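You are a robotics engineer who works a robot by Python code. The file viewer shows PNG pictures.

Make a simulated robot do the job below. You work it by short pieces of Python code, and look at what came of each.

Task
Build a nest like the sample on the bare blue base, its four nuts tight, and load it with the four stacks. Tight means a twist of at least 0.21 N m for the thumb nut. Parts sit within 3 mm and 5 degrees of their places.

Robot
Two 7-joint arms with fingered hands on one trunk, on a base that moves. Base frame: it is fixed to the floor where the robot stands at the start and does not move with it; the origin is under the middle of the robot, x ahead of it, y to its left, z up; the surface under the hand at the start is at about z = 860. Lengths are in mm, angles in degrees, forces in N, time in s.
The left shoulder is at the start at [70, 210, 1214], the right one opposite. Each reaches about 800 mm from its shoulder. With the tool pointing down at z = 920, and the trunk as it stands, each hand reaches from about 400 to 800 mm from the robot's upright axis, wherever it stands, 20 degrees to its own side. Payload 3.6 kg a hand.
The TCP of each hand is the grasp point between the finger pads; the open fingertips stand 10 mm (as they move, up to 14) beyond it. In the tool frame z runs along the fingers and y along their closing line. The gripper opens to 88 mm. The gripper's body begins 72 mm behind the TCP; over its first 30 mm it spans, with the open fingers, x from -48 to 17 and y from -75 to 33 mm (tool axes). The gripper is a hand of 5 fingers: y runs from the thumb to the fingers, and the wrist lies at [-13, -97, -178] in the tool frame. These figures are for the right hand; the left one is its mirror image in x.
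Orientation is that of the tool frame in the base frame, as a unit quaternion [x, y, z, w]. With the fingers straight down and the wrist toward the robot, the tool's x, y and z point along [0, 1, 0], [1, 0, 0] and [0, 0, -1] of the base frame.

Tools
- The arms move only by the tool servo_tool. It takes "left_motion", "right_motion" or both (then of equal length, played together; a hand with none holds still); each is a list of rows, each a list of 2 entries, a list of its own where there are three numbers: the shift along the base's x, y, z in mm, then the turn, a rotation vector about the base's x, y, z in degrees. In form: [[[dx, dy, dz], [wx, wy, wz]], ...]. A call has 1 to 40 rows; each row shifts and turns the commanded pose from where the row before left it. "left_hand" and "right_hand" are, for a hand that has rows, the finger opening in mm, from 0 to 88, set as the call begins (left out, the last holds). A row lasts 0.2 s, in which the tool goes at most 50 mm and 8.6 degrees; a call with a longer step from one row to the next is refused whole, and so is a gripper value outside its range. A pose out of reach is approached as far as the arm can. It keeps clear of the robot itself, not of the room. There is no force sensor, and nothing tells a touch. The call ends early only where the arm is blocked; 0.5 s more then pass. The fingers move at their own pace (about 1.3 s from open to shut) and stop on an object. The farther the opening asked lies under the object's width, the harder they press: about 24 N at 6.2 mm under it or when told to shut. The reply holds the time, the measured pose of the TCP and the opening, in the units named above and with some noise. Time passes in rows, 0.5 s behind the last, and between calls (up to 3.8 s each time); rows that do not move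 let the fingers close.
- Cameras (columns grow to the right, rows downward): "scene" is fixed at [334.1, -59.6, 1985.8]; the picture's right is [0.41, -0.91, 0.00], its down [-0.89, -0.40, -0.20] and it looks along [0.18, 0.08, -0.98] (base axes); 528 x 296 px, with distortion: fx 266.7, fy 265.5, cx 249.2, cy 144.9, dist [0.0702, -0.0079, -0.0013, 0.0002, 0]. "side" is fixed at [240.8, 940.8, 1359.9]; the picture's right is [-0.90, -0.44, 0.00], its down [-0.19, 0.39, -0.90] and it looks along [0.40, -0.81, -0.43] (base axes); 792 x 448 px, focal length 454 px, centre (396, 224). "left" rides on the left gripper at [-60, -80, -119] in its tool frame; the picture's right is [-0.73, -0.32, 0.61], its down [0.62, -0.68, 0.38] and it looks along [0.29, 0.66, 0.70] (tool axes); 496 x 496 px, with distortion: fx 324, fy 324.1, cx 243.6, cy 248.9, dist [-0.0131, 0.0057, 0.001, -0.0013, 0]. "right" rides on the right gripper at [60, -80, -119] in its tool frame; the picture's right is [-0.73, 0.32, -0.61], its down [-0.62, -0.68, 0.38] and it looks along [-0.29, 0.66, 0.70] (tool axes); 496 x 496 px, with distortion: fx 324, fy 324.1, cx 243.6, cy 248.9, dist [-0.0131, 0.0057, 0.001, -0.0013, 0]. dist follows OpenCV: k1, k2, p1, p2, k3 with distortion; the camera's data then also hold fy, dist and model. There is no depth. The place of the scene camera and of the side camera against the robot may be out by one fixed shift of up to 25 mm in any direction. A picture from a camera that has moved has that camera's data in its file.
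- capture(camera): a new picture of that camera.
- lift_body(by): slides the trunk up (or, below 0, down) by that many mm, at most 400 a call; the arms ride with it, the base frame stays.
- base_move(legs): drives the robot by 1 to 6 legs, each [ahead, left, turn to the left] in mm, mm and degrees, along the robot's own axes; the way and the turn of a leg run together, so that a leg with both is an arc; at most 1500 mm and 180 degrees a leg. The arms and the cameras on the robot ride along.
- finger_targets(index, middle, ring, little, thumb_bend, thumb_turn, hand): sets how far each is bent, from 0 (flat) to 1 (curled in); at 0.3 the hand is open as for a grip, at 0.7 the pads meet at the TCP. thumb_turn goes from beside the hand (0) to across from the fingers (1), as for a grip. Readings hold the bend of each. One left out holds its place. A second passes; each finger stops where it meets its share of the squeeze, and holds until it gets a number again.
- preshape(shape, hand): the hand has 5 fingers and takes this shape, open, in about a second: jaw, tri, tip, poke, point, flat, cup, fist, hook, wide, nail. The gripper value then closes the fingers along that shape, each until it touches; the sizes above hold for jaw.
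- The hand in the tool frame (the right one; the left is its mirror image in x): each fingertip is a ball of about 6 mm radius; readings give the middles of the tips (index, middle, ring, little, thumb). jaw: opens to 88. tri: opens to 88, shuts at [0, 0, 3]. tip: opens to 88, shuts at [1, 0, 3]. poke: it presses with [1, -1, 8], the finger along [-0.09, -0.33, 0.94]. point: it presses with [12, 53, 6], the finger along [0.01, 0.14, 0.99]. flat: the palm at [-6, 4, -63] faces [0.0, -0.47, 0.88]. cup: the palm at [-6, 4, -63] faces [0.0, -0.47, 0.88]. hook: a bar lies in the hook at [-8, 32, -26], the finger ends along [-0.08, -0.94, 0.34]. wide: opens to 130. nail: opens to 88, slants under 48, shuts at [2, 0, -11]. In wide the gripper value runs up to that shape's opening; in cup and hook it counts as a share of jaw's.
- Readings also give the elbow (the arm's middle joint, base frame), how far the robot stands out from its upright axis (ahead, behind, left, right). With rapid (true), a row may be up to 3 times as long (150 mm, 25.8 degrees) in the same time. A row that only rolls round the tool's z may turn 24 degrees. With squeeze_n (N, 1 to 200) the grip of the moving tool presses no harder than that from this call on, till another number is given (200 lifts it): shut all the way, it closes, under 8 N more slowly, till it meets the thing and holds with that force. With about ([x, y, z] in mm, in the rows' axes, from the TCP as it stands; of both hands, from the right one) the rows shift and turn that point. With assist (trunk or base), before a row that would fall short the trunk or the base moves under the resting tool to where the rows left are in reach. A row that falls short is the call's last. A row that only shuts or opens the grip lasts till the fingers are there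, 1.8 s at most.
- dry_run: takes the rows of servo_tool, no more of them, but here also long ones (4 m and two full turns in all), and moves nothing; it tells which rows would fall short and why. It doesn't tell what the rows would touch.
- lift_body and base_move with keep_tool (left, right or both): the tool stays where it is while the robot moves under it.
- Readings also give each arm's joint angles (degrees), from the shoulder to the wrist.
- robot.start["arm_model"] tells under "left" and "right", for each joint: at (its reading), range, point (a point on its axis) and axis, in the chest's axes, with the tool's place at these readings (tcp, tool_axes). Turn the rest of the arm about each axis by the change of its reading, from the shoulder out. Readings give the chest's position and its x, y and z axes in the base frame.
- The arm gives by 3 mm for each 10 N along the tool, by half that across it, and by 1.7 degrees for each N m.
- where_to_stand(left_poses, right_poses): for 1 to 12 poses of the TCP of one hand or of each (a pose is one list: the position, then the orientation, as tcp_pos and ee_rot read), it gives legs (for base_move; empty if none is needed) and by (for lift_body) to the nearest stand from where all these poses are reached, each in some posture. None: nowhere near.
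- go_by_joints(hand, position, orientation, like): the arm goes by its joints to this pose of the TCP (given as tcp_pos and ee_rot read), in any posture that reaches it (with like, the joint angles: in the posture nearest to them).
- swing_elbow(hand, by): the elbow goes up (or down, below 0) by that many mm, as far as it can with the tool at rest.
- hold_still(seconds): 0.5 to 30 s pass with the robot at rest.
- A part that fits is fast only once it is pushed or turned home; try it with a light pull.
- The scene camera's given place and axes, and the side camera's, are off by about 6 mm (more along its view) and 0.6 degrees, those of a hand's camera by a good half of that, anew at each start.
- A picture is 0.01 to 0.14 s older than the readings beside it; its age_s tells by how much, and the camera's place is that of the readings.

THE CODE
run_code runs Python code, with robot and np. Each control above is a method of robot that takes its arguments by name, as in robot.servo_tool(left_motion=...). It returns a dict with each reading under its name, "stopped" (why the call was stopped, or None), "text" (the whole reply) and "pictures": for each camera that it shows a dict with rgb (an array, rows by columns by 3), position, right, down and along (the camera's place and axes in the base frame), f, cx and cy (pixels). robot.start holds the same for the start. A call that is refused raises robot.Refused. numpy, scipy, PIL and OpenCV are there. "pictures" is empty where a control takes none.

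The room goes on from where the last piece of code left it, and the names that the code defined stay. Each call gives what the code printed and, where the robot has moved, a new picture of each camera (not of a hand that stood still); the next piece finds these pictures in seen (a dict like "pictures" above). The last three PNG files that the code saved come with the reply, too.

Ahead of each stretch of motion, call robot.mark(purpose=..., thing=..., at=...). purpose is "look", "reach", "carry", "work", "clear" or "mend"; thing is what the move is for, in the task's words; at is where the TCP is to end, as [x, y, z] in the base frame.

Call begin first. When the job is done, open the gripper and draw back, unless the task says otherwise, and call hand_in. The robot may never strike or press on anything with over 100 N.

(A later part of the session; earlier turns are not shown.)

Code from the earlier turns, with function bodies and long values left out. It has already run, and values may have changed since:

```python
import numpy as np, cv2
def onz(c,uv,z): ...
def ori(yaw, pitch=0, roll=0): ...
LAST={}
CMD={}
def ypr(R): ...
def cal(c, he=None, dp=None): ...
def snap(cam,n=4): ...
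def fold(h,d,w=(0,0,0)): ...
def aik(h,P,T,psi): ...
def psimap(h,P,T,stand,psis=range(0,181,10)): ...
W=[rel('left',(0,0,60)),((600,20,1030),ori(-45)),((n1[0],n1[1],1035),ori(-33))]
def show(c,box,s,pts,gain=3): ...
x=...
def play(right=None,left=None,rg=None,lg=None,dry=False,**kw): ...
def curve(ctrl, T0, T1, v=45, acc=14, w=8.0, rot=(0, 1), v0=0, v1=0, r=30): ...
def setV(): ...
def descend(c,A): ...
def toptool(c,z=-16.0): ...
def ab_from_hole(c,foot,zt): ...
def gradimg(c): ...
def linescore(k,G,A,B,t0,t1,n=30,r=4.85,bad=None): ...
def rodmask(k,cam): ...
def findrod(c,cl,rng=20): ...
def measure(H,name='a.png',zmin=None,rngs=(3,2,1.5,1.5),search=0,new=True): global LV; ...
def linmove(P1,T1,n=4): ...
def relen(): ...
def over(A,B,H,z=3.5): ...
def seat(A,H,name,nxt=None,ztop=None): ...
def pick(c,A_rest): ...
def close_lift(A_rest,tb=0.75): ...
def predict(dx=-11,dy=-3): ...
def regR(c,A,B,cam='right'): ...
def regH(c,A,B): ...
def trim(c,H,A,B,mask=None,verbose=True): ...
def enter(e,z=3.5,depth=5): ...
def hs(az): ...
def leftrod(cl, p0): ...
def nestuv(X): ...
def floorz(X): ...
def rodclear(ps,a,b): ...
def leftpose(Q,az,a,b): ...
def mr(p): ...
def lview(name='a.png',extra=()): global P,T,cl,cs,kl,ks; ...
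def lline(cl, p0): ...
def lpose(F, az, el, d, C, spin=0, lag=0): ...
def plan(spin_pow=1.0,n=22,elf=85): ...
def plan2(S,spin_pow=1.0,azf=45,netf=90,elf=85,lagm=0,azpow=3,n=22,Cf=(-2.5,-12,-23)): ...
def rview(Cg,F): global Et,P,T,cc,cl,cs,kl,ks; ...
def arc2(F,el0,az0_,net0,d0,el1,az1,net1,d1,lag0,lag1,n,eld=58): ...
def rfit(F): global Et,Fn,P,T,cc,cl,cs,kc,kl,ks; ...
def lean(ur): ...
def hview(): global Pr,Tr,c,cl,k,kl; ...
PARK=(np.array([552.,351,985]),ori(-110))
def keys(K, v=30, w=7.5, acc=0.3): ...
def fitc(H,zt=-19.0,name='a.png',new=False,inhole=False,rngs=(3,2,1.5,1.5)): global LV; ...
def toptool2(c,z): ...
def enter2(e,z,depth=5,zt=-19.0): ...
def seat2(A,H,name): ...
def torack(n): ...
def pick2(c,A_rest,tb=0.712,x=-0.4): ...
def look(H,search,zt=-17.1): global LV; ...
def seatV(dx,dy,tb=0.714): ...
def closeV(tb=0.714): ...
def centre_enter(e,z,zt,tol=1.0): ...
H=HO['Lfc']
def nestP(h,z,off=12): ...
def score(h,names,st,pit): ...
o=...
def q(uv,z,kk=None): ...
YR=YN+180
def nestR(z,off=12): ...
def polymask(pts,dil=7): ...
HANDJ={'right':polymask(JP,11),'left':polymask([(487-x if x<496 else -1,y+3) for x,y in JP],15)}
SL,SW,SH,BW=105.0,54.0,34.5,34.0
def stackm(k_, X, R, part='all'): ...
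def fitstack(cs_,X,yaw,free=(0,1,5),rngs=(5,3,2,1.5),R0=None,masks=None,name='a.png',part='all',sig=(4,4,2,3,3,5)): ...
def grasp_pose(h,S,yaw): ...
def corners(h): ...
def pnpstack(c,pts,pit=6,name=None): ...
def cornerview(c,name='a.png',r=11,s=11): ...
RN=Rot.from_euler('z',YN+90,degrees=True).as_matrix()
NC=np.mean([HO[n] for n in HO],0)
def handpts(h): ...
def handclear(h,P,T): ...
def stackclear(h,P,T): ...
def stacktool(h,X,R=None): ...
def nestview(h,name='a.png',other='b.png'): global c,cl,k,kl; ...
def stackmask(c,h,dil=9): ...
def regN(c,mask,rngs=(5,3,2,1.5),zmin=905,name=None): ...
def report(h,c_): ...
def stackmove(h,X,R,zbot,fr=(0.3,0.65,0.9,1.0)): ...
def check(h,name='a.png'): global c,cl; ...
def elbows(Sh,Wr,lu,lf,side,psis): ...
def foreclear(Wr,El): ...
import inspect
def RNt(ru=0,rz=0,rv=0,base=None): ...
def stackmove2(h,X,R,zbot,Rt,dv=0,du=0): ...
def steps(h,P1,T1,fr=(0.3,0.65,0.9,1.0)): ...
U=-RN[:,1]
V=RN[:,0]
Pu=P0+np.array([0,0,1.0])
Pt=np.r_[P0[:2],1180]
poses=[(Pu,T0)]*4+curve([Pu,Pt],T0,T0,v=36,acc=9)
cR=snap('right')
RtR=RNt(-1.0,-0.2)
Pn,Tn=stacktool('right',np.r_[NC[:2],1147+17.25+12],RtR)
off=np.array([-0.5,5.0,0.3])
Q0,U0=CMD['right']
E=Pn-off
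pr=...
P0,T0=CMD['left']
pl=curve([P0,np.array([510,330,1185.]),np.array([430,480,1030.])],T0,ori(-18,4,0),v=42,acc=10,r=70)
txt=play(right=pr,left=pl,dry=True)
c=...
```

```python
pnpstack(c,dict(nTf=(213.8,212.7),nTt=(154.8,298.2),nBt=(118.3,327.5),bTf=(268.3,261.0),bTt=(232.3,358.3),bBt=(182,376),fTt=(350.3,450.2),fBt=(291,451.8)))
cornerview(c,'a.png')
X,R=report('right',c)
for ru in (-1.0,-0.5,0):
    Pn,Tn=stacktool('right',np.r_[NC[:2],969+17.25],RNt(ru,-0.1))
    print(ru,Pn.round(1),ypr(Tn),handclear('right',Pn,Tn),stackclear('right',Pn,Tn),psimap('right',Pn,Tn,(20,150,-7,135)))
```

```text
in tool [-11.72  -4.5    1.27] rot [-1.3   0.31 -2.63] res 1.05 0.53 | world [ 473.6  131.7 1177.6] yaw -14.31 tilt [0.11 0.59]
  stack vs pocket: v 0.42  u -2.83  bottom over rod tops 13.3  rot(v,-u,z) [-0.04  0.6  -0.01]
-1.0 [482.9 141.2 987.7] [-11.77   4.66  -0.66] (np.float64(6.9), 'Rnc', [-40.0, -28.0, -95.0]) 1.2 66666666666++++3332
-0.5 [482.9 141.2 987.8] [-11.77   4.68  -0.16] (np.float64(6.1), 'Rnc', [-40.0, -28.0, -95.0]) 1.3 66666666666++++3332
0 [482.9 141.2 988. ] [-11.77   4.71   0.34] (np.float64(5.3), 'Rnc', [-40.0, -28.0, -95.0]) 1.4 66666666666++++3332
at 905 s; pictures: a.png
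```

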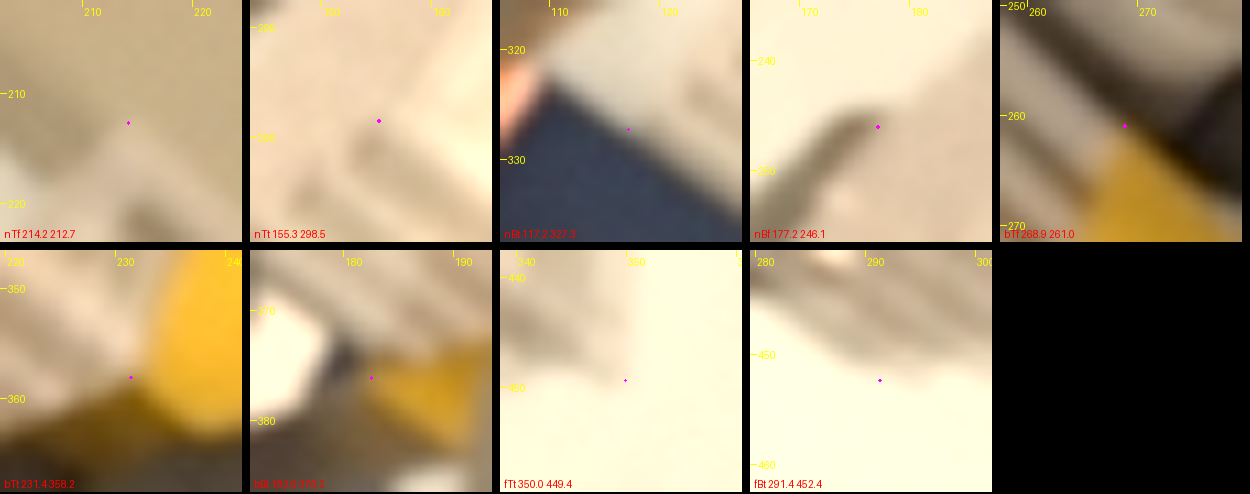

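```python
RtR=RNt(-0.8,-0.1)
P1,T1=stackmove2('right',X,R,1150.5,RtR,du=-0.3)
print(P1-CMD['right'][0],ypr(T1))
rd=play(right=steps('right',P1,T1))
X,R=check('right')
```

```text
[ 2.37 -1.04 -9.88] [-12.02   5.13  -0.53]
t=906.3 right pos [ 483.2  142.5 1169.7] ypr [-11.96   4.92  -0.3 ] gap 47.0 err [-1.6  6.7  1.3] rot [0.27 0.15 0.06]
  regN [-0.96 -0.34  0.69  0.07  0.08  0.43] 225 med 0.41
  stack vs pocket: v -1.29  u -0.64  bottom over rod tops 4.5  rot(v,-u,z) [-0.07  0.6   0.01]
at 906 s; pictures: scene, right, side, a.png
```

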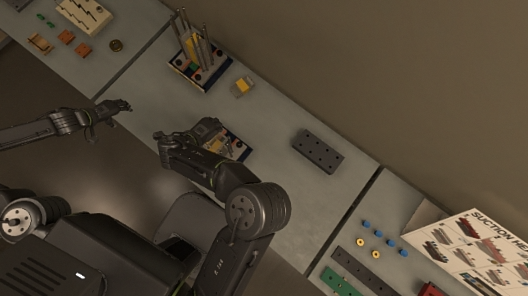

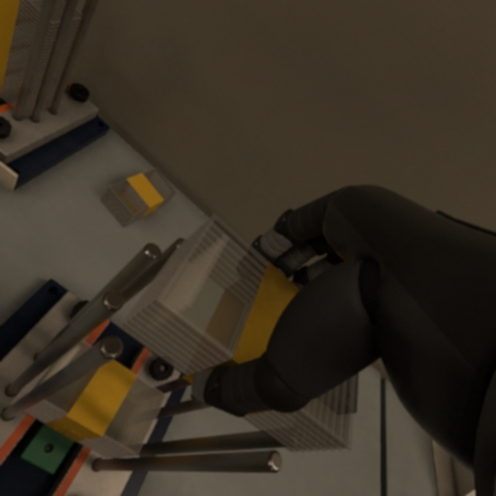

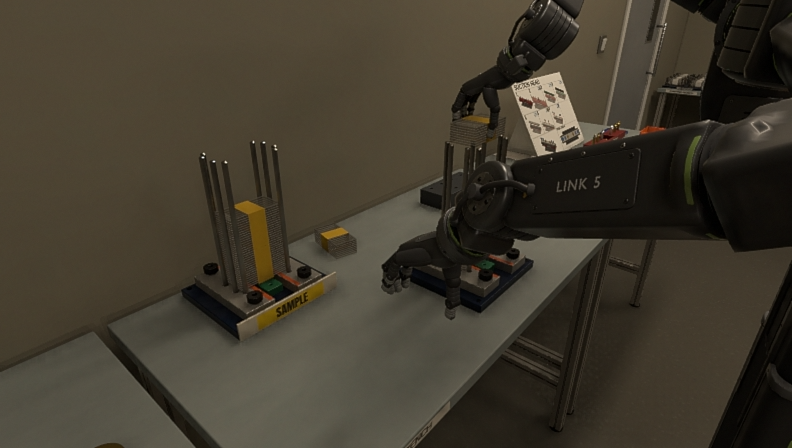

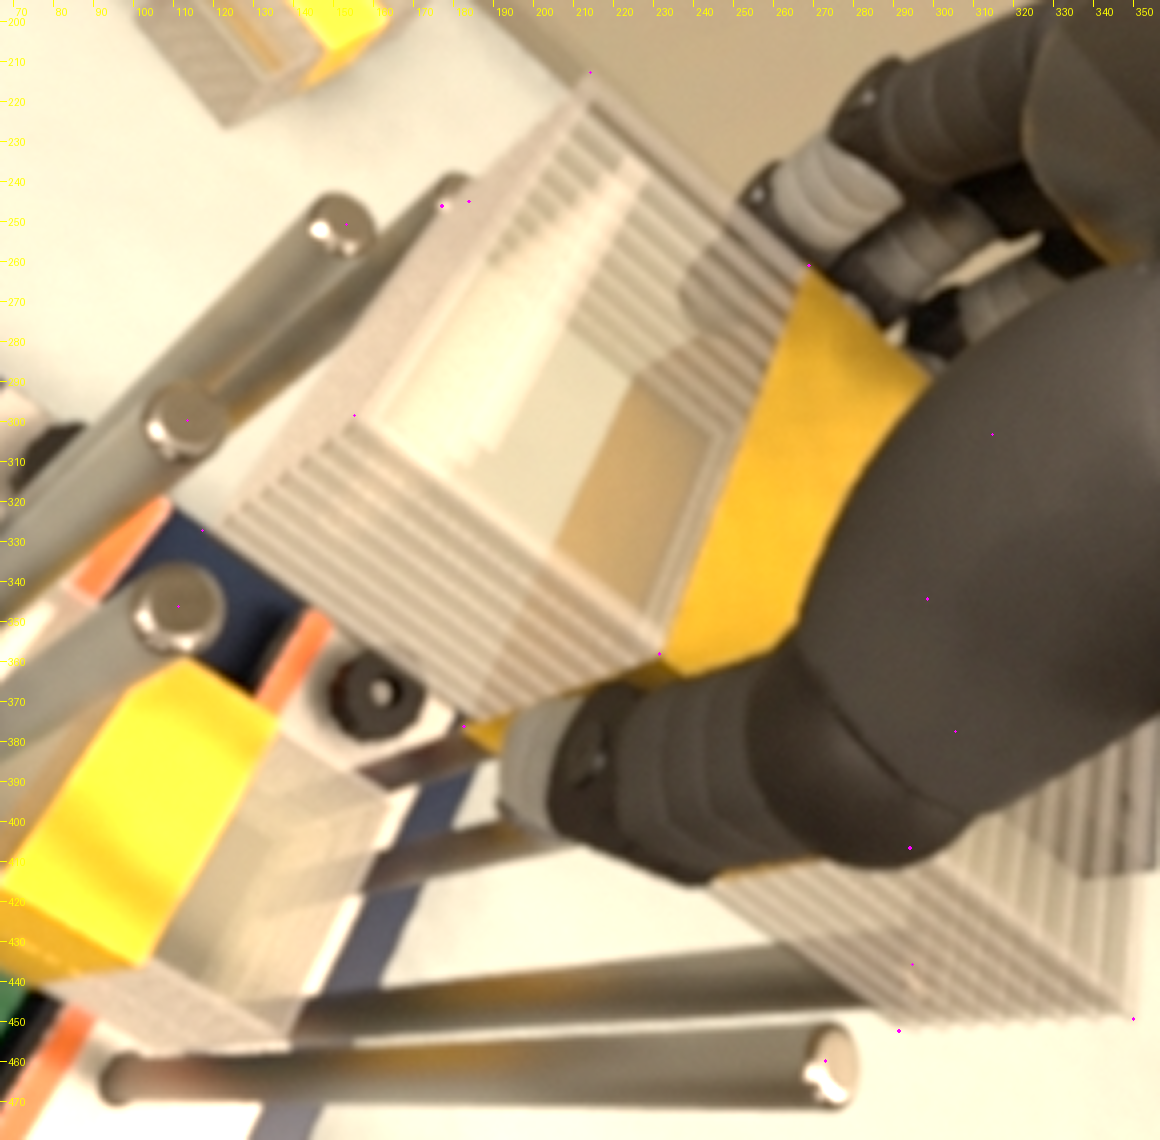

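```python
P0,T0=CMD['right']
P1=P0+V*1.2+U*0.2+[0,0,-1]
rd=play(right=[(P1,T0),(P1+[0,0,-3],T0),(P1+[0,0,-8],T0),(P1+[0,0,-13],T0),(P1+[0,0,-16],T0)])
X,R=check('right')
```

```text
t=907.9 right pos [ 484.2  143.4 1151.5] ypr [-11.96   4.92  -0.3 ] gap 47.0 err [-1.1  6.4  0.1] rot [0.27 0.15 0.06]
  regN [-1.86 -0.15  1.64  0.02  0.04  0.41] 194 med 0.38
  stack vs pocket: v 0.54  u -0.34  bottom over rod tops -12.4  rot(v,-u,z) [-0.06  0.61  0.1 ]
at 908 s; pictures: scene, right, side, a.png
```

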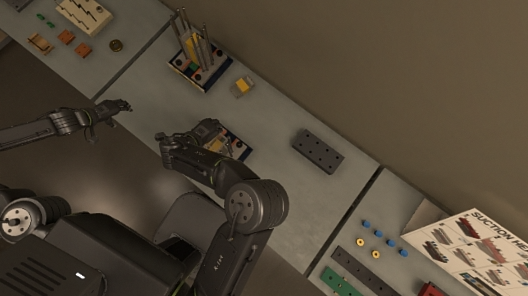

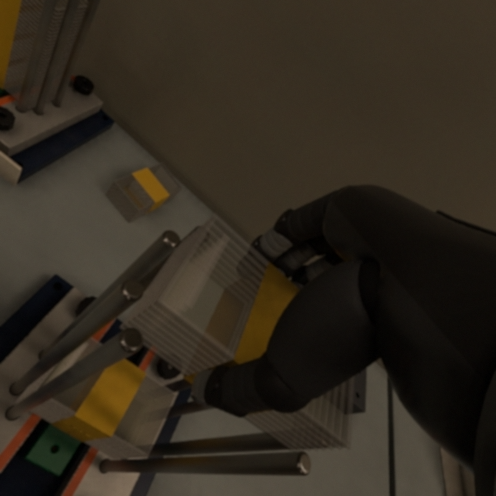

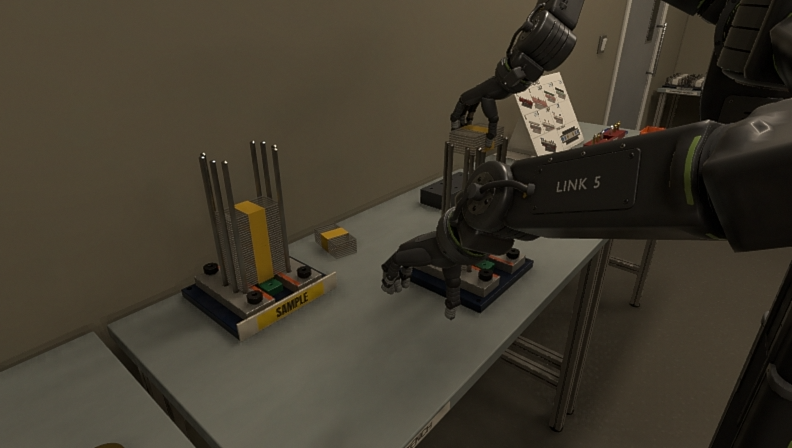

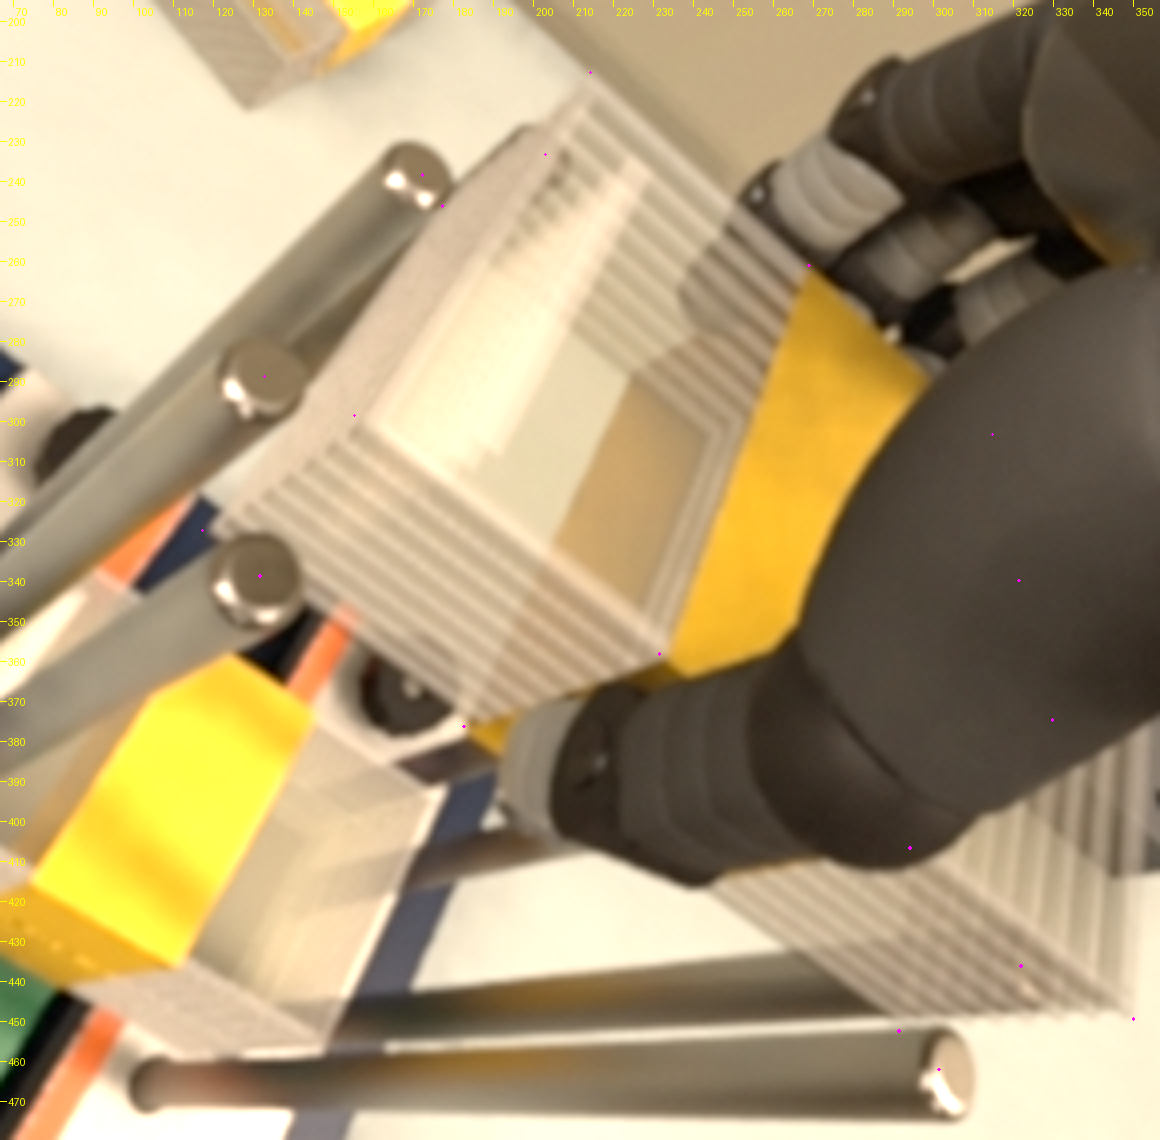

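```python
P0,T0=CMD['right']
Pa=P0-V*0.3+[0,0,-20]
P1=np.r_[Pa[:2],P0[2]-(1134.6-982)]
pr=curve([P0,Pa,P1],T0,T0,v=22,acc=7,r=10)
print(play(right=pr+[(P1-[0,0,14],T0)],dry=True))
rd=play(right=pr)
X,R=check('right')
print(LAST['rd']['right_joint angles'],LAST['rd']['right_elbow'])
```

```text
every row is in reach
right fingertips at the last pose, as now bent (base frame): [[511.0, 141.0, 984.0], [509.0, 127.0, 985.0], [505.0, 114.0, 988.0], [503.0, 102.0, 998.0], [450.0, 149.0, 980.0]]
t=910.4 right pos [483.4 143.  999.2] ypr [-11.96   4.92  -0.3 ] gap 46.9 err [-1.8  6.3  0.4] rot [0.27 0.15 0.06]
  regN [-0.48 -1.35  0.    0.18  0.06  0.36] 84 med 0.30
  stack vs pocket: v 0.57  u 0.08  bottom over rod tops -166.8  rot(v,-u,z) [0.01 0.54 0.12]
[92.6, -0.8, -127.7, 101.9, 43.1, -73.9, 128.3] [370.0, -79.4, 1348.4]
at 911 s; pictures: scene, right, side, a.png
```

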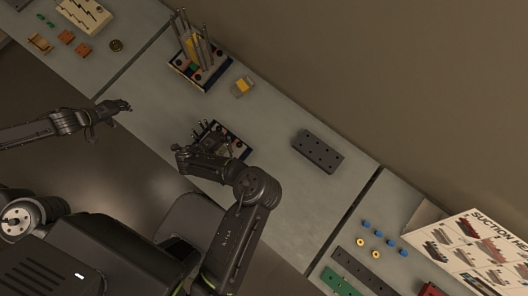

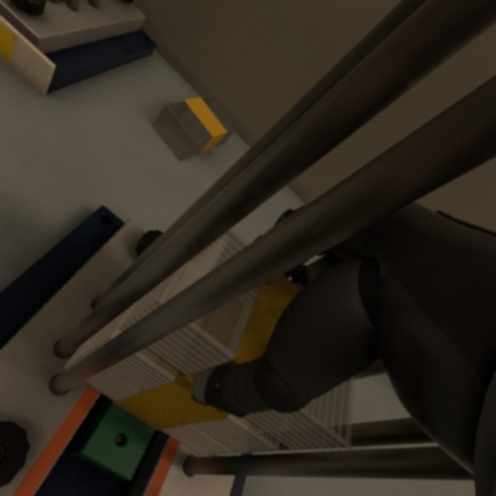

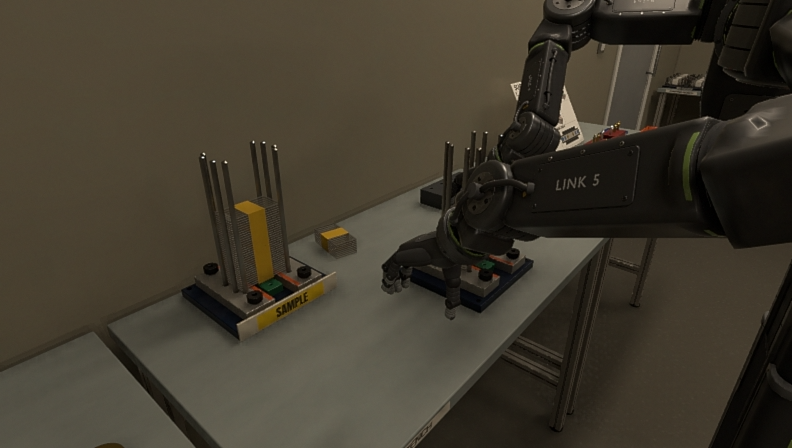

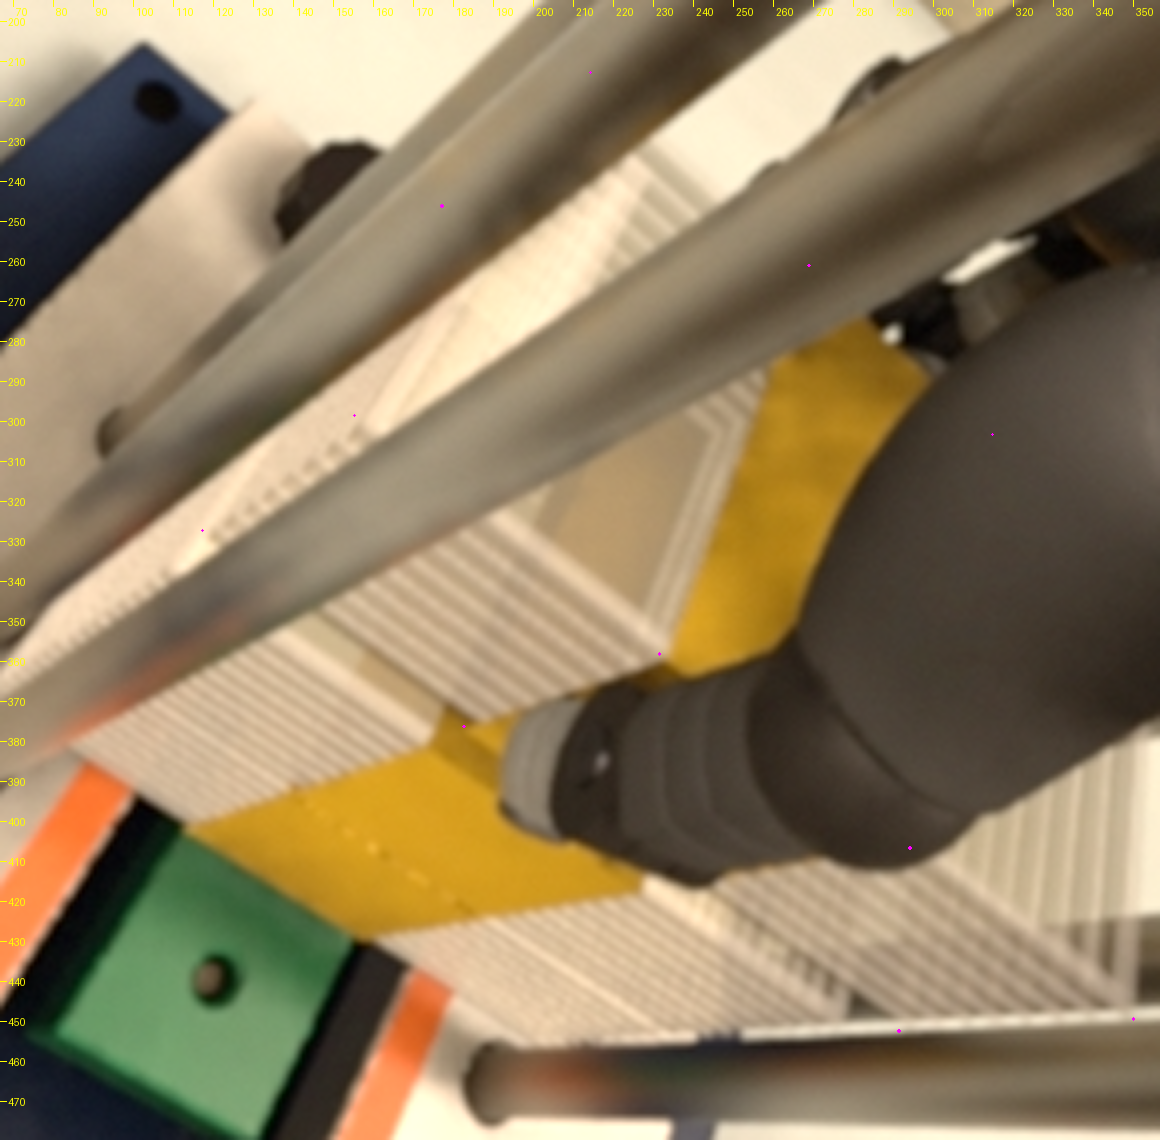

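```python
P0,T0=CMD['right']
rd=play(right=[(P0+np.array([0,0,-d]),T0) for d in (5,9.5,11.5,12)])
X,R=check('right')
```

```text
t=911.5 right pos [483.6 141.7 988.4] ypr [-12.03   4.92  -0.3 ] gap 47.3 err [-1.6  5.   1.6] rot [ 0.27  0.16 -0.01]
  regN [-0.05 -1.32 -0.04  0.01 -0.03  0.25] 80 med 0.29
  stack vs pocket: v -0.04  u -0.40  bottom over rod tops -176.1  rot(v,-u,z) [-0.15  0.59 -0.08]
at 912 s; pictures: scene, right, side, a.png
```

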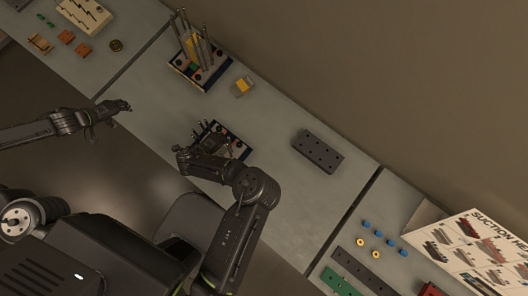

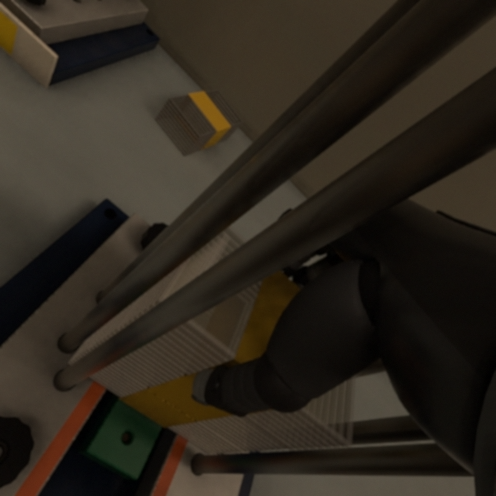

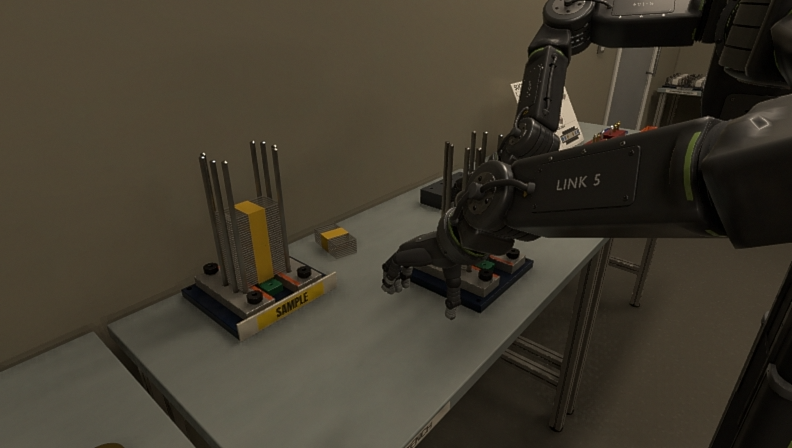

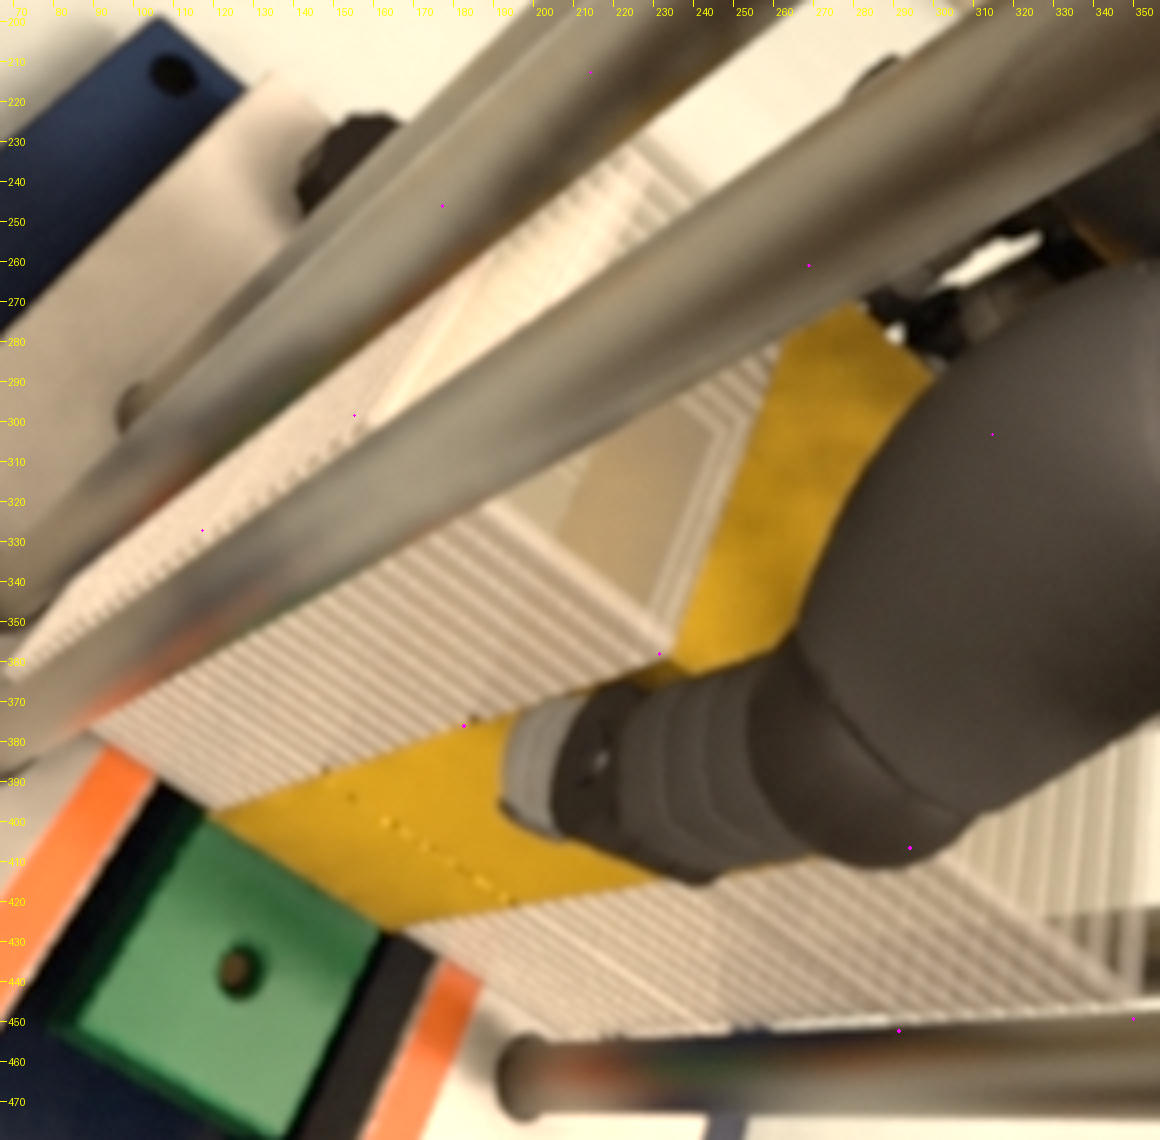

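```python
P0,T0=CMD['right']
Pu=P0+np.array([0,0,1.0]); Pt=np.r_[P0[:2],1182]
poses=[(Pu,T0)]*4+curve([Pu,Pt],T0,T0,v=34,acc=9)
robot.mark(purpose='clear',thing='third stack',at=[float(x) for x in Pt])
rd=play(right=poses,rg=68)
print(LAST['rd']['text'][:1300])
cs=[snap('scene'),snap('side'),snap('left'),snap('right')]
regN(cs[3],HANDJ['right'])
S3=fitstack([cs[0],cs[1],cs[3]],(784,165,877.3),66,name='a.png')
print(S3)
```

```text
t=915.0 right pos [ 483.3  143.2 1182.5] ypr [-11.96   4.83  -0.23] gap 67.1 err [-1.9  6.5  0.5] rot [0.36 0.23 0.07]
time: 915.0
left_tcp_pos: [428.5, 486.1, 1029.2]
left_ee_rot: [0.807, 0.59, 0.023, 0.03]
left_finger_gap: 67.8
left_shape: jaw
left_bend: [0.39, 0.39, 0.39, 0.42, 0.4, 0.99]
left_fingertips: [[-5.2, 39.7, 3.9], [8.6, 40.0, 3.0], [23.4, 39.7, 0.1], [34.4, 38.9, -10.8], [0.1, -39.8, 2.8]]
left_joint angles: [93.5, 104.8, -125.1, 127.7, 44.0, -28.2, 34.8]
left_elbow: [97.4, 654.6, 1330.2]
right_tcp_pos: [483.3, 143.2, 1182.5]
right_ee_rot: [0.776, 0.629, 0.025, 0.034]
right_finger_gap: 67.1
right_shape: jaw
right_bend: [0.39, 0.39, 0.39, 0.42, 0.4, 0.98]
right_fingertips: [[5.1, 39.7, 3.3], [-9.1, 39.5, 2.9], [-23.5, 40.0, 1.6], [-35.0, 38.4, -10.5], [-0.9, -40.7, 1.7]]
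right_joint angles: [121.9, 4.0, -118.0, 113.0, 70.1, -71.6, 118.7]
right_elbow: [328.5, -98.2, 1504.7]
right joints allow a turn about the tool's z of: [50.0, -60.0]
trunk travel left (down, up): [-886.0, 54.0]
robot x, y, heading: [20.3, 148.6, -6.8]
stands out: [522.0, 267.0, 583.0, 276.0]
chest position: [20.0, 149.6, 1349.9]
chest axes: [[0.9928, -0.1195, -0.0019], [0.1195, 0.9928, -0.0017], [0.0021, 0.0015, 1.0]]
  regN [-1.44 -1.08  0.22  0.11 -0.02 -0.03] 272 med 0.53
Traceback (most recent call last):
  File "code397", line 9, in <module>
    S3=fitstack([cs[0],cs[1],cs[3]],(784,165,877.3),66,name='a.png')
  File "code356", line 30, in fitstack
    Xc,Rc=pose_(p); Xs,Ts,wt=stackm(k_,Xc,Rc,part); E,nr,ok=edges(k_,F,Xs,Ts,rng); u=proj(k_,Xs); h_,w_=k_['rgb'].shape[:2]
                             ~~~~~~^^^^^^^^^^^^^^^
  File "code356", line 9, in stackm
    o=R.T@(k_['position']-X); a,b,h=SL/2,SW/2,SH/2; sx,sy=np.sign(o[0]),np.sign(o[1]); E=[]
                                    ~~^~
TypeError: unsupported operand type(s) for /: 'tuple' and 'int'
at 915 s; pictures: scene, right, side
```

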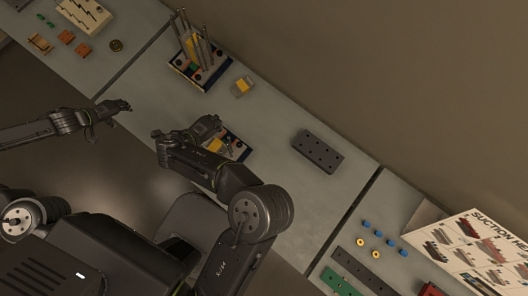

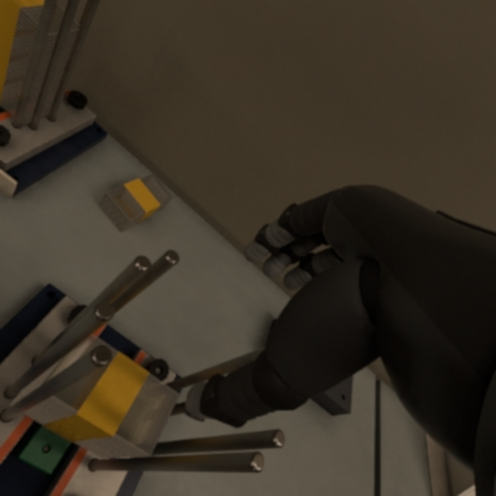

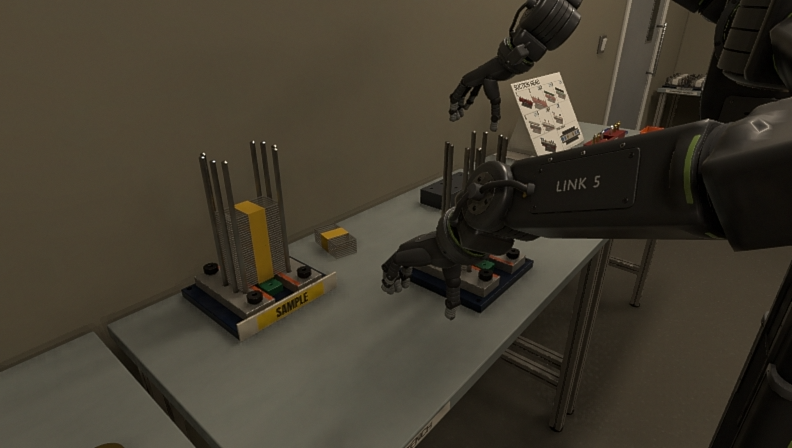

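```python
SL=105.0; print(SW,SH)
S3=fitstack([cs[0],cs[1],cs[3]],(784,165,877.3),66,name='a.png')
print(S3)
Pg,Tg=grasp_pose('right',S3,66); print(Pg,ypr(Tg))
print(YR)
RR=RN@np.diag([-1.,-1,1])
Pn,Tn=stacktool('right',np.r_[NC[:2],1147+17.25+12],RR); Pd,Td=stacktool('right',np.r_[NC[:2],1006+17.25],RR)
print(Pn,ypr(Tn))
for st in [(140,100,14),(120,100,0),(150,50,30),(140,130,14),(120,130,7),(130,150,14),(110,150,0),(140,150,20),(150,130,20)]:
    for lift in (185,135,100,60,30):
        s=st+(lift,)
        print(s,'pick',psimap('right',Pg,Tg,s),'hover',psimap('right',Pg+[0,0,300],ori(100,6),s),'top',psimap('right',Pn+[0,0,15],Tn,s),'deep',psimap('right',Pd,Td,s))
```

```text
54.0 34.5
  stack [788.2 161.2 877.3] yaw 61.63 tilt [0. 0.] [102, 102, 102] med 0.19
(array([788.17, 161.25, 877.3 ]), array([[-0.88, -0.48,  0.  ],
       [ 0.48, -0.88,  0.  ],
       [ 0.  ,  0.  ,  1.  ]]))
[777.67 165.93 879.5 ] [66.  6.  0.]
165.7
[ 469.6   120.04 1177.95] [168.33   4.71   0.34]
(140, 100, 14, 185) pick                     hover 666666+++++---+3333 top 6666666666++---3333 deep 66666666++++++33333
(140, 100, 14, 135) pick ++++++++++---++3333 hover 6666666++++---+3333 top 6666666666++---3333 deep 666666666+++++-3333
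(140, 100, 14, 100) pick ++++++++++----+3333 hover 66666666++++--+3333 top 66666666666+---3333 deep 666666666+++++-3333
(140, 100, 14, 60) pick +++++++++++---+3333 hover 666666666+++--+3333 top 66666666666+---+333 deep 666666666+++---3333
(140, 100, 14, 30) pick ++++++++++++--+3333 hover 6666666666++--+3333 top 6666666666666--+333 deep 666666666+++---3333
(120, 100, 0, 185) pick                     hover                     top 66666666666++---333 deep 6666666666++++-3333
(120, 100, 0, 135) pick                     hover                     top 666666666666+--++33 deep 6666666666+++--3333
(120, 100, 0, 100) pick                     hover                     top 6666666666666--++33 deep 6666666666+++---333
(120, 100, 0, 60) pick                     hover                     top 6666666666666666663 deep 66666666666++---333
(120, 100, 0, 30) pick                     hover                     top 6666666666666666666 deep 66666666666++---333
(150, 50, 30, 185) pick ++++++++++---+-3333 hover 666666+++++---22222 top 666666666+++++33333 deep 66666666++++++33333
(150, 50, 30, 135) pick ++++++++++++-+-3331 hover 666666+++++---22222 top 666666666+++--33333 deep 66666666++++++33333
(150, 50, 30, 100) pick ++++++++++++++-3312 hover 6666666++++---22222 top 666666666+++--33333 deep 66666666++++++33333
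(150, 50, 30, 60) pick +++++++++++++-33122 hover 6666666++++---22222 top 6666666666+---33333 deep 66666666++++++33333
(150, 50, 30, 30) pick ++++++++++++++33222 hover 66666666+++---22222 top 6666666666+---33333 deep 666666666+++++33333
(140, 130, 14, 185) pick                     hover 666666+++++---+3332 top 6666666666++---3333 deep 666666666+++++33333
(140, 130, 14, 135) pick ++++++++++---++3333 hover 6666666++++---+3332 top 6666666666++---3333 deep 666666666+++++33333
(140, 130, 14, 100) pick ++++++++++---+-3332 hover 66666666++++--+3332 top 66666666666+---3333 deep 666666666+++++33333
(140, 130, 14, 60) pick +++++++++++---+3332 hover 666666666+++--+3332 top 666666666666---3333 deep 666666666+++++33333
(140, 130, 14, 30) pick ++++++++++++--+3332 hover 6666666666++--+3332 top 6666666666666--3333 deep 6666666666++---3333
(120, 130, 7, 185) pick                     hover                     top 66666666666++--3333 deep 666666666++++++3333
(120, 130, 7, 135) pick                     hover                     top 66666666666++---333 deep 6666666666++++-3333
(120, 130, 7, 100) pick                     hover                     top 666666666666+--+333 deep 6666666666+++--3333
(120, 130, 7, 60) pick ++++++++++----+3333 hover                     top 66666666666666-+333 deep 6666666666+++--3333
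(120, 130, 7, 30) pick ++++++++++----+3333 hover                     top 6666666666666666633 deep 6666666666+++--3333
(130, 150, 14, 185) pick                     hover 6666666++++---+3322 top 6666666666++++33333 deep 666666666+++++33333
(130, 150, 14, 135) pick ++++++++++---++3333 hover 66666666++++--+3322 top 66666666666++-33333 deep 666666666+++++33333
(130, 150, 14, 100) pick ++++++++++---++3332 hover 66666666++++--+3322 top 66666666666++--3333 deep 6666666666++++33333
(130, 150, 14, 60) pick +++++++++++---+3332 hover 6666666666++--+3322 top 666666666666+--3333 deep 6666666666++++33333
(130, 150, 14, 30) pick +++++++++++---+3322 hover 66666666666+--+3322 top 6666666666666663333 deep 6666666666++++33333
(110, 150, 0, 185) pick                     hover                     top 666666666666+---333 deep 6666666666+++++3333
(110, 150, 0, 135) pick                     hover                     top 6666666666666---333 deep 6666666666++++-3333
(110, 150, 0, 100) pick                     hover                     top 66666666666666--333 deep 66666666666++--3333
(110, 150, 0, 60) pick                     hover                     top 6666666666666666633 deep 66666666666++--3333
(110, 150, 0, 30) pick                     hover                     top 6666666666666666663 deep 66666666666++---333
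(140, 150, 20, 185) pick ++++++++++---++3333 hover 6666666++++---32222 top 6666666666+++F22233 deep 666666666+++++33333
(140, 150, 20, 135) pick ++++++++++---+-3331 hover 6666666++++---32222 top 6666666666++FF22233 deep 666666666+++++22333
(140, 150, 20, 100) pick +++++++++++--+-3331 hover 66666666+++---32222 top 66666666666+-F22233 deep 666666666+++++22233
(140, 150, 20, 60) pick ++++++++++++---3322 hover 66666666++++--32222 top 666666666666-F22233 deep 666666666++++F22233
(140, 150, 20, 30) pick +++++++++++++-33122 hover 666666666+++--32222 top 6666666666666-22233 deep 6666666666+++F22233
(150, 130, 20, 185) pick ++++++++++---+-3333 hover 666666+++++---32222 top 666666666+++++33333 deep 66666666++++++33333
(150, 130, 20, 135) pick ++++++++++---+-3331 hover 6666666++++---32222 top 6666666666++--33333 deep 666666666+++++33333
(150, 130, 20, 100) pick +++++++++++--+-3312 hover 6666666++++---32222 top 6666666666++--33333 deep 666666666+++++33333
(150, 130, 20, 60) pick +++++++++++++--3122 hover 66666666+++---32222 top 66666666666+--33333 deep 666666666+++++33333
(150, 130, 20, 30) pick +++++++++++++-33222 hover 66666666++++--32222 top 666666666666--33333 deep 666666666+++++33333
at 915 s; pictures: none, as the robot has not moved
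```

```python
from PIL import Image
def crop(c_,box,s,gain=3,pts=[]): return show(c_,box,s,pts,gain)
ims=[crop(cs[0],(228,70,260,102),14),crop(cs[1],(308,216,364,264),9),crop(cs[2],(310,10,362,90),6),crop(cs[3],(90,165,180,238),6)]
W=sum(i.size[0] for i in ims);H=max(i.size[1] for i in ims)
o=Image.new('RGB',(W,H));x=0
for i in ims:o.paste(i,(x,0));x+=i.size[0]
o.save('d.png')
crop(cs[1],(380,190,792,448),3,gain=4).save('e.png')
crop(cs[0],(60,140,380,296),4,gain=4).save('f.png')
k0=cal(cs[0])
for z in (150,250,350):
    print(z,[onz(k0,u,z).round(0)[:2].tolist() for u in [(180,197),(204,194),(237,232),(222,268),(157,230)]])
Pg,Tg=grasp_pose('right',S3,61.6)
for st in [(150,60,28),(150,80,24),(140,70,26),(135,60,28),(160,80,26)]:
    for lift in (185,160):
        s=st+(lift,)
        print(s,'pick',psimap('right',Pg,Tg,s),'h1',psimap('right',Pg+[-20,-10,200],ori(85,6),s),'h2',psimap('right',np.array([640,110,1190.]),ori(130,6),s),'top',psimap('right',Pn+[0,0,15],Tn,s),'deep',psimap('right',Pd,Td,s))
```

```text
Traceback (most recent call last):
  File "code399", line 3, in <module>
    ims=[crop(cs[0],(228,70,260,102),14),crop(cs[1],(308,216,364,264),9),crop(cs[2],(310,10,362,90),6),crop(cs[3],(90,165,180,238),6)]
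         ~~~~^^^^^^^^^^^^^^^^^^^^^^^^^^^
  File "code399", line 2, in crop
    def crop(c_,box,s,gain=3,pts=[]): return show(c_,box,s,pts,gain)
                                             ~~~~^^^^^^^^^^^^^^^^^^^
  File "code121", line 10, in show
    im=crop(c,box,s,None,gain=gain); d=ImageDraw.Draw(im)
TypeError: crop() got multiple values for argument 'gain'
at 915 s; pictures: none, as the robot has not moved
```

```python
from PIL import Image,ImageDraw
def crop(c_,box,s,name=None,gain=3):
    a=np.clip(np.asarray(c_['rgb'],float)*gain,0,255).astype(np.uint8)
    box=tuple(int(round(b)) for b in box)
    im=Image.fromarray(a).crop(box); im=im.resize((int(im.size[0]*s),int(im.size[1]*s)),Image.BICUBIC)
    d=ImageDraw.Draw(im); st=10 if s>=3.5 else 20
    for u in range((box[0]//st+1)*st,box[2],st):
        x=(u-box[0]+0.5)*s; d.line([(x,0),(x,6)],fill=(255,255,0)); d.text((x-8,7),str(u),fill=(255,255,0))
    for v in range((box[1]//st+1)*st,box[3],st):
        y=(v-box[1]+0.5)*s; d.line([(0,y),(6,y)],fill=(255,255,0)); d.text((7,y-5),str(v),fill=(255,255,0))
    if name: im.save(name)
    return im
ims=[crop(cs[0],(228,70,260,102),12,gain=2.2),crop(cs[1],(308,216,364,264),8,gain=2.2),crop(cs[2],(310,10,362,90),5,gain=2.5),crop(cs[3],(90,165,180,238),5,gain=2.2)]
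W_=sum(i.size[0] for i in ims);H_=max(i.size[1] for i in ims)
o_=Image.new('RGB',(W_,H_));x_=0
for i_ in ims:o_.paste(i_,(x_,0));x_+=i_.size[0]
o_.save('d.png')
crop(cs[1],(380,190,792,448),3,'e.png',gain=4)
crop(cs[0],(60,140,380,296),4,'f.png',gain=4)
k0=cal(cs[0])
for z_ in (150,250,350):
    print(z_,[onz(k0,u_,z_).round(0)[:2].tolist() for u_ in [(180,197),(204,194),(237,232),(222,268),(157,230)]])
Pg,Tg=grasp_pose('right',S3,61.6)
for st_ in [(150,60,28),(150,80,24),(140,70,26),(135,60,28),(160,80,26)]:
    for lift_ in (185,160):
        s_=st_+(lift_,)
        print(s_,'pick',psimap('right',Pg,Tg,s_),'h1',psimap('right',Pg+[-20,-10,200],ori(85,6),s_),'h2',psimap('right',np.array([640,110,1190.]),ori(130,6),s_),'top',psimap('right',Pn+[0,0,15],Tn,s_),'deep',psimap('right',Pd,Td,s_))
```

```text
150 [[174.0, 352.0], [257.0, 213.0], [124.0, -94.0], [-112.0, -98.0], [-74.0, 389.0]]
250 [[183.0, 329.0], [261.0, 199.0], [136.0, -92.0], [-87.0, -96.0], [-51.0, 365.0]]
350 [[192.0, 307.0], [266.0, 184.0], [148.0, -90.0], [-63.0, -94.0], [-29.0, 341.0]]
(150, 60, 28, 185) pick ++++++++++---+-3333 h1 666+++++++++--31222 h2 66666666+++--FF2222 top 666666666++++-33333 deep 66666666++++++33333
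(150, 60, 28, 160) pick ++++++++++++---3333 h1 6666+++++++++-32222 h2 66666666+++--FF2223 top 666666666+++--33333 deep 66666666++++++33333
(150, 80, 24, 185) pick ++++++++++---+-3333 h1 666++++++++---31222 h2 66666666+++--FF2222 top 666666666+++--33333 deep 66666666++++++33333
(150, 80, 24, 160) pick +++++++++++--+-3333 h1 6666+++++++---32222 h2 66666666+++--FF2222 top 666666666+++--33333 deep 66666666++++++33333
(140, 70, 26, 185) pick ++++++++++---+-3333 h1 666++++++++---31222 h2 66666666+++--FF2222 top 666666666+++--33333 deep 66666666++++++33333
(140, 70, 26, 160) pick +++++++++++--+-3333 h1 6666+++++++---32222 h2 66666666+++--FF2222 top 666666666+++--33333 deep 66666666++++++33333
(135, 60, 28, 185) pick ++++++++++---+-3333 h1 666++++++++---31222 h2 66666666+++--FF2222 top 666666666++++-33333 deep 66666666++++++33333
(135, 60, 28, 160) pick +++++++++++--+-3333 h1 6666+++++++---32222 h2 66666666+++--FF2222 top 666666666+++--33333 deep 66666666++++++33333
(160, 80, 26, 185) pick +++++++++++-+--3333 h1 666+++++++++--31222 h2 66666666+++-+FF2222 top 666666666+++++33333 deep 66666666++++++33333
(160, 80, 26, 160) pick ++++++++++++---3333 h1 6666+++++++++-12222 h2 66666666+++-FFF2223 top 666666666+++--33333 deep 66666666++++++33333
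at 915 s; pictures: d.png, e.png, f.png
```

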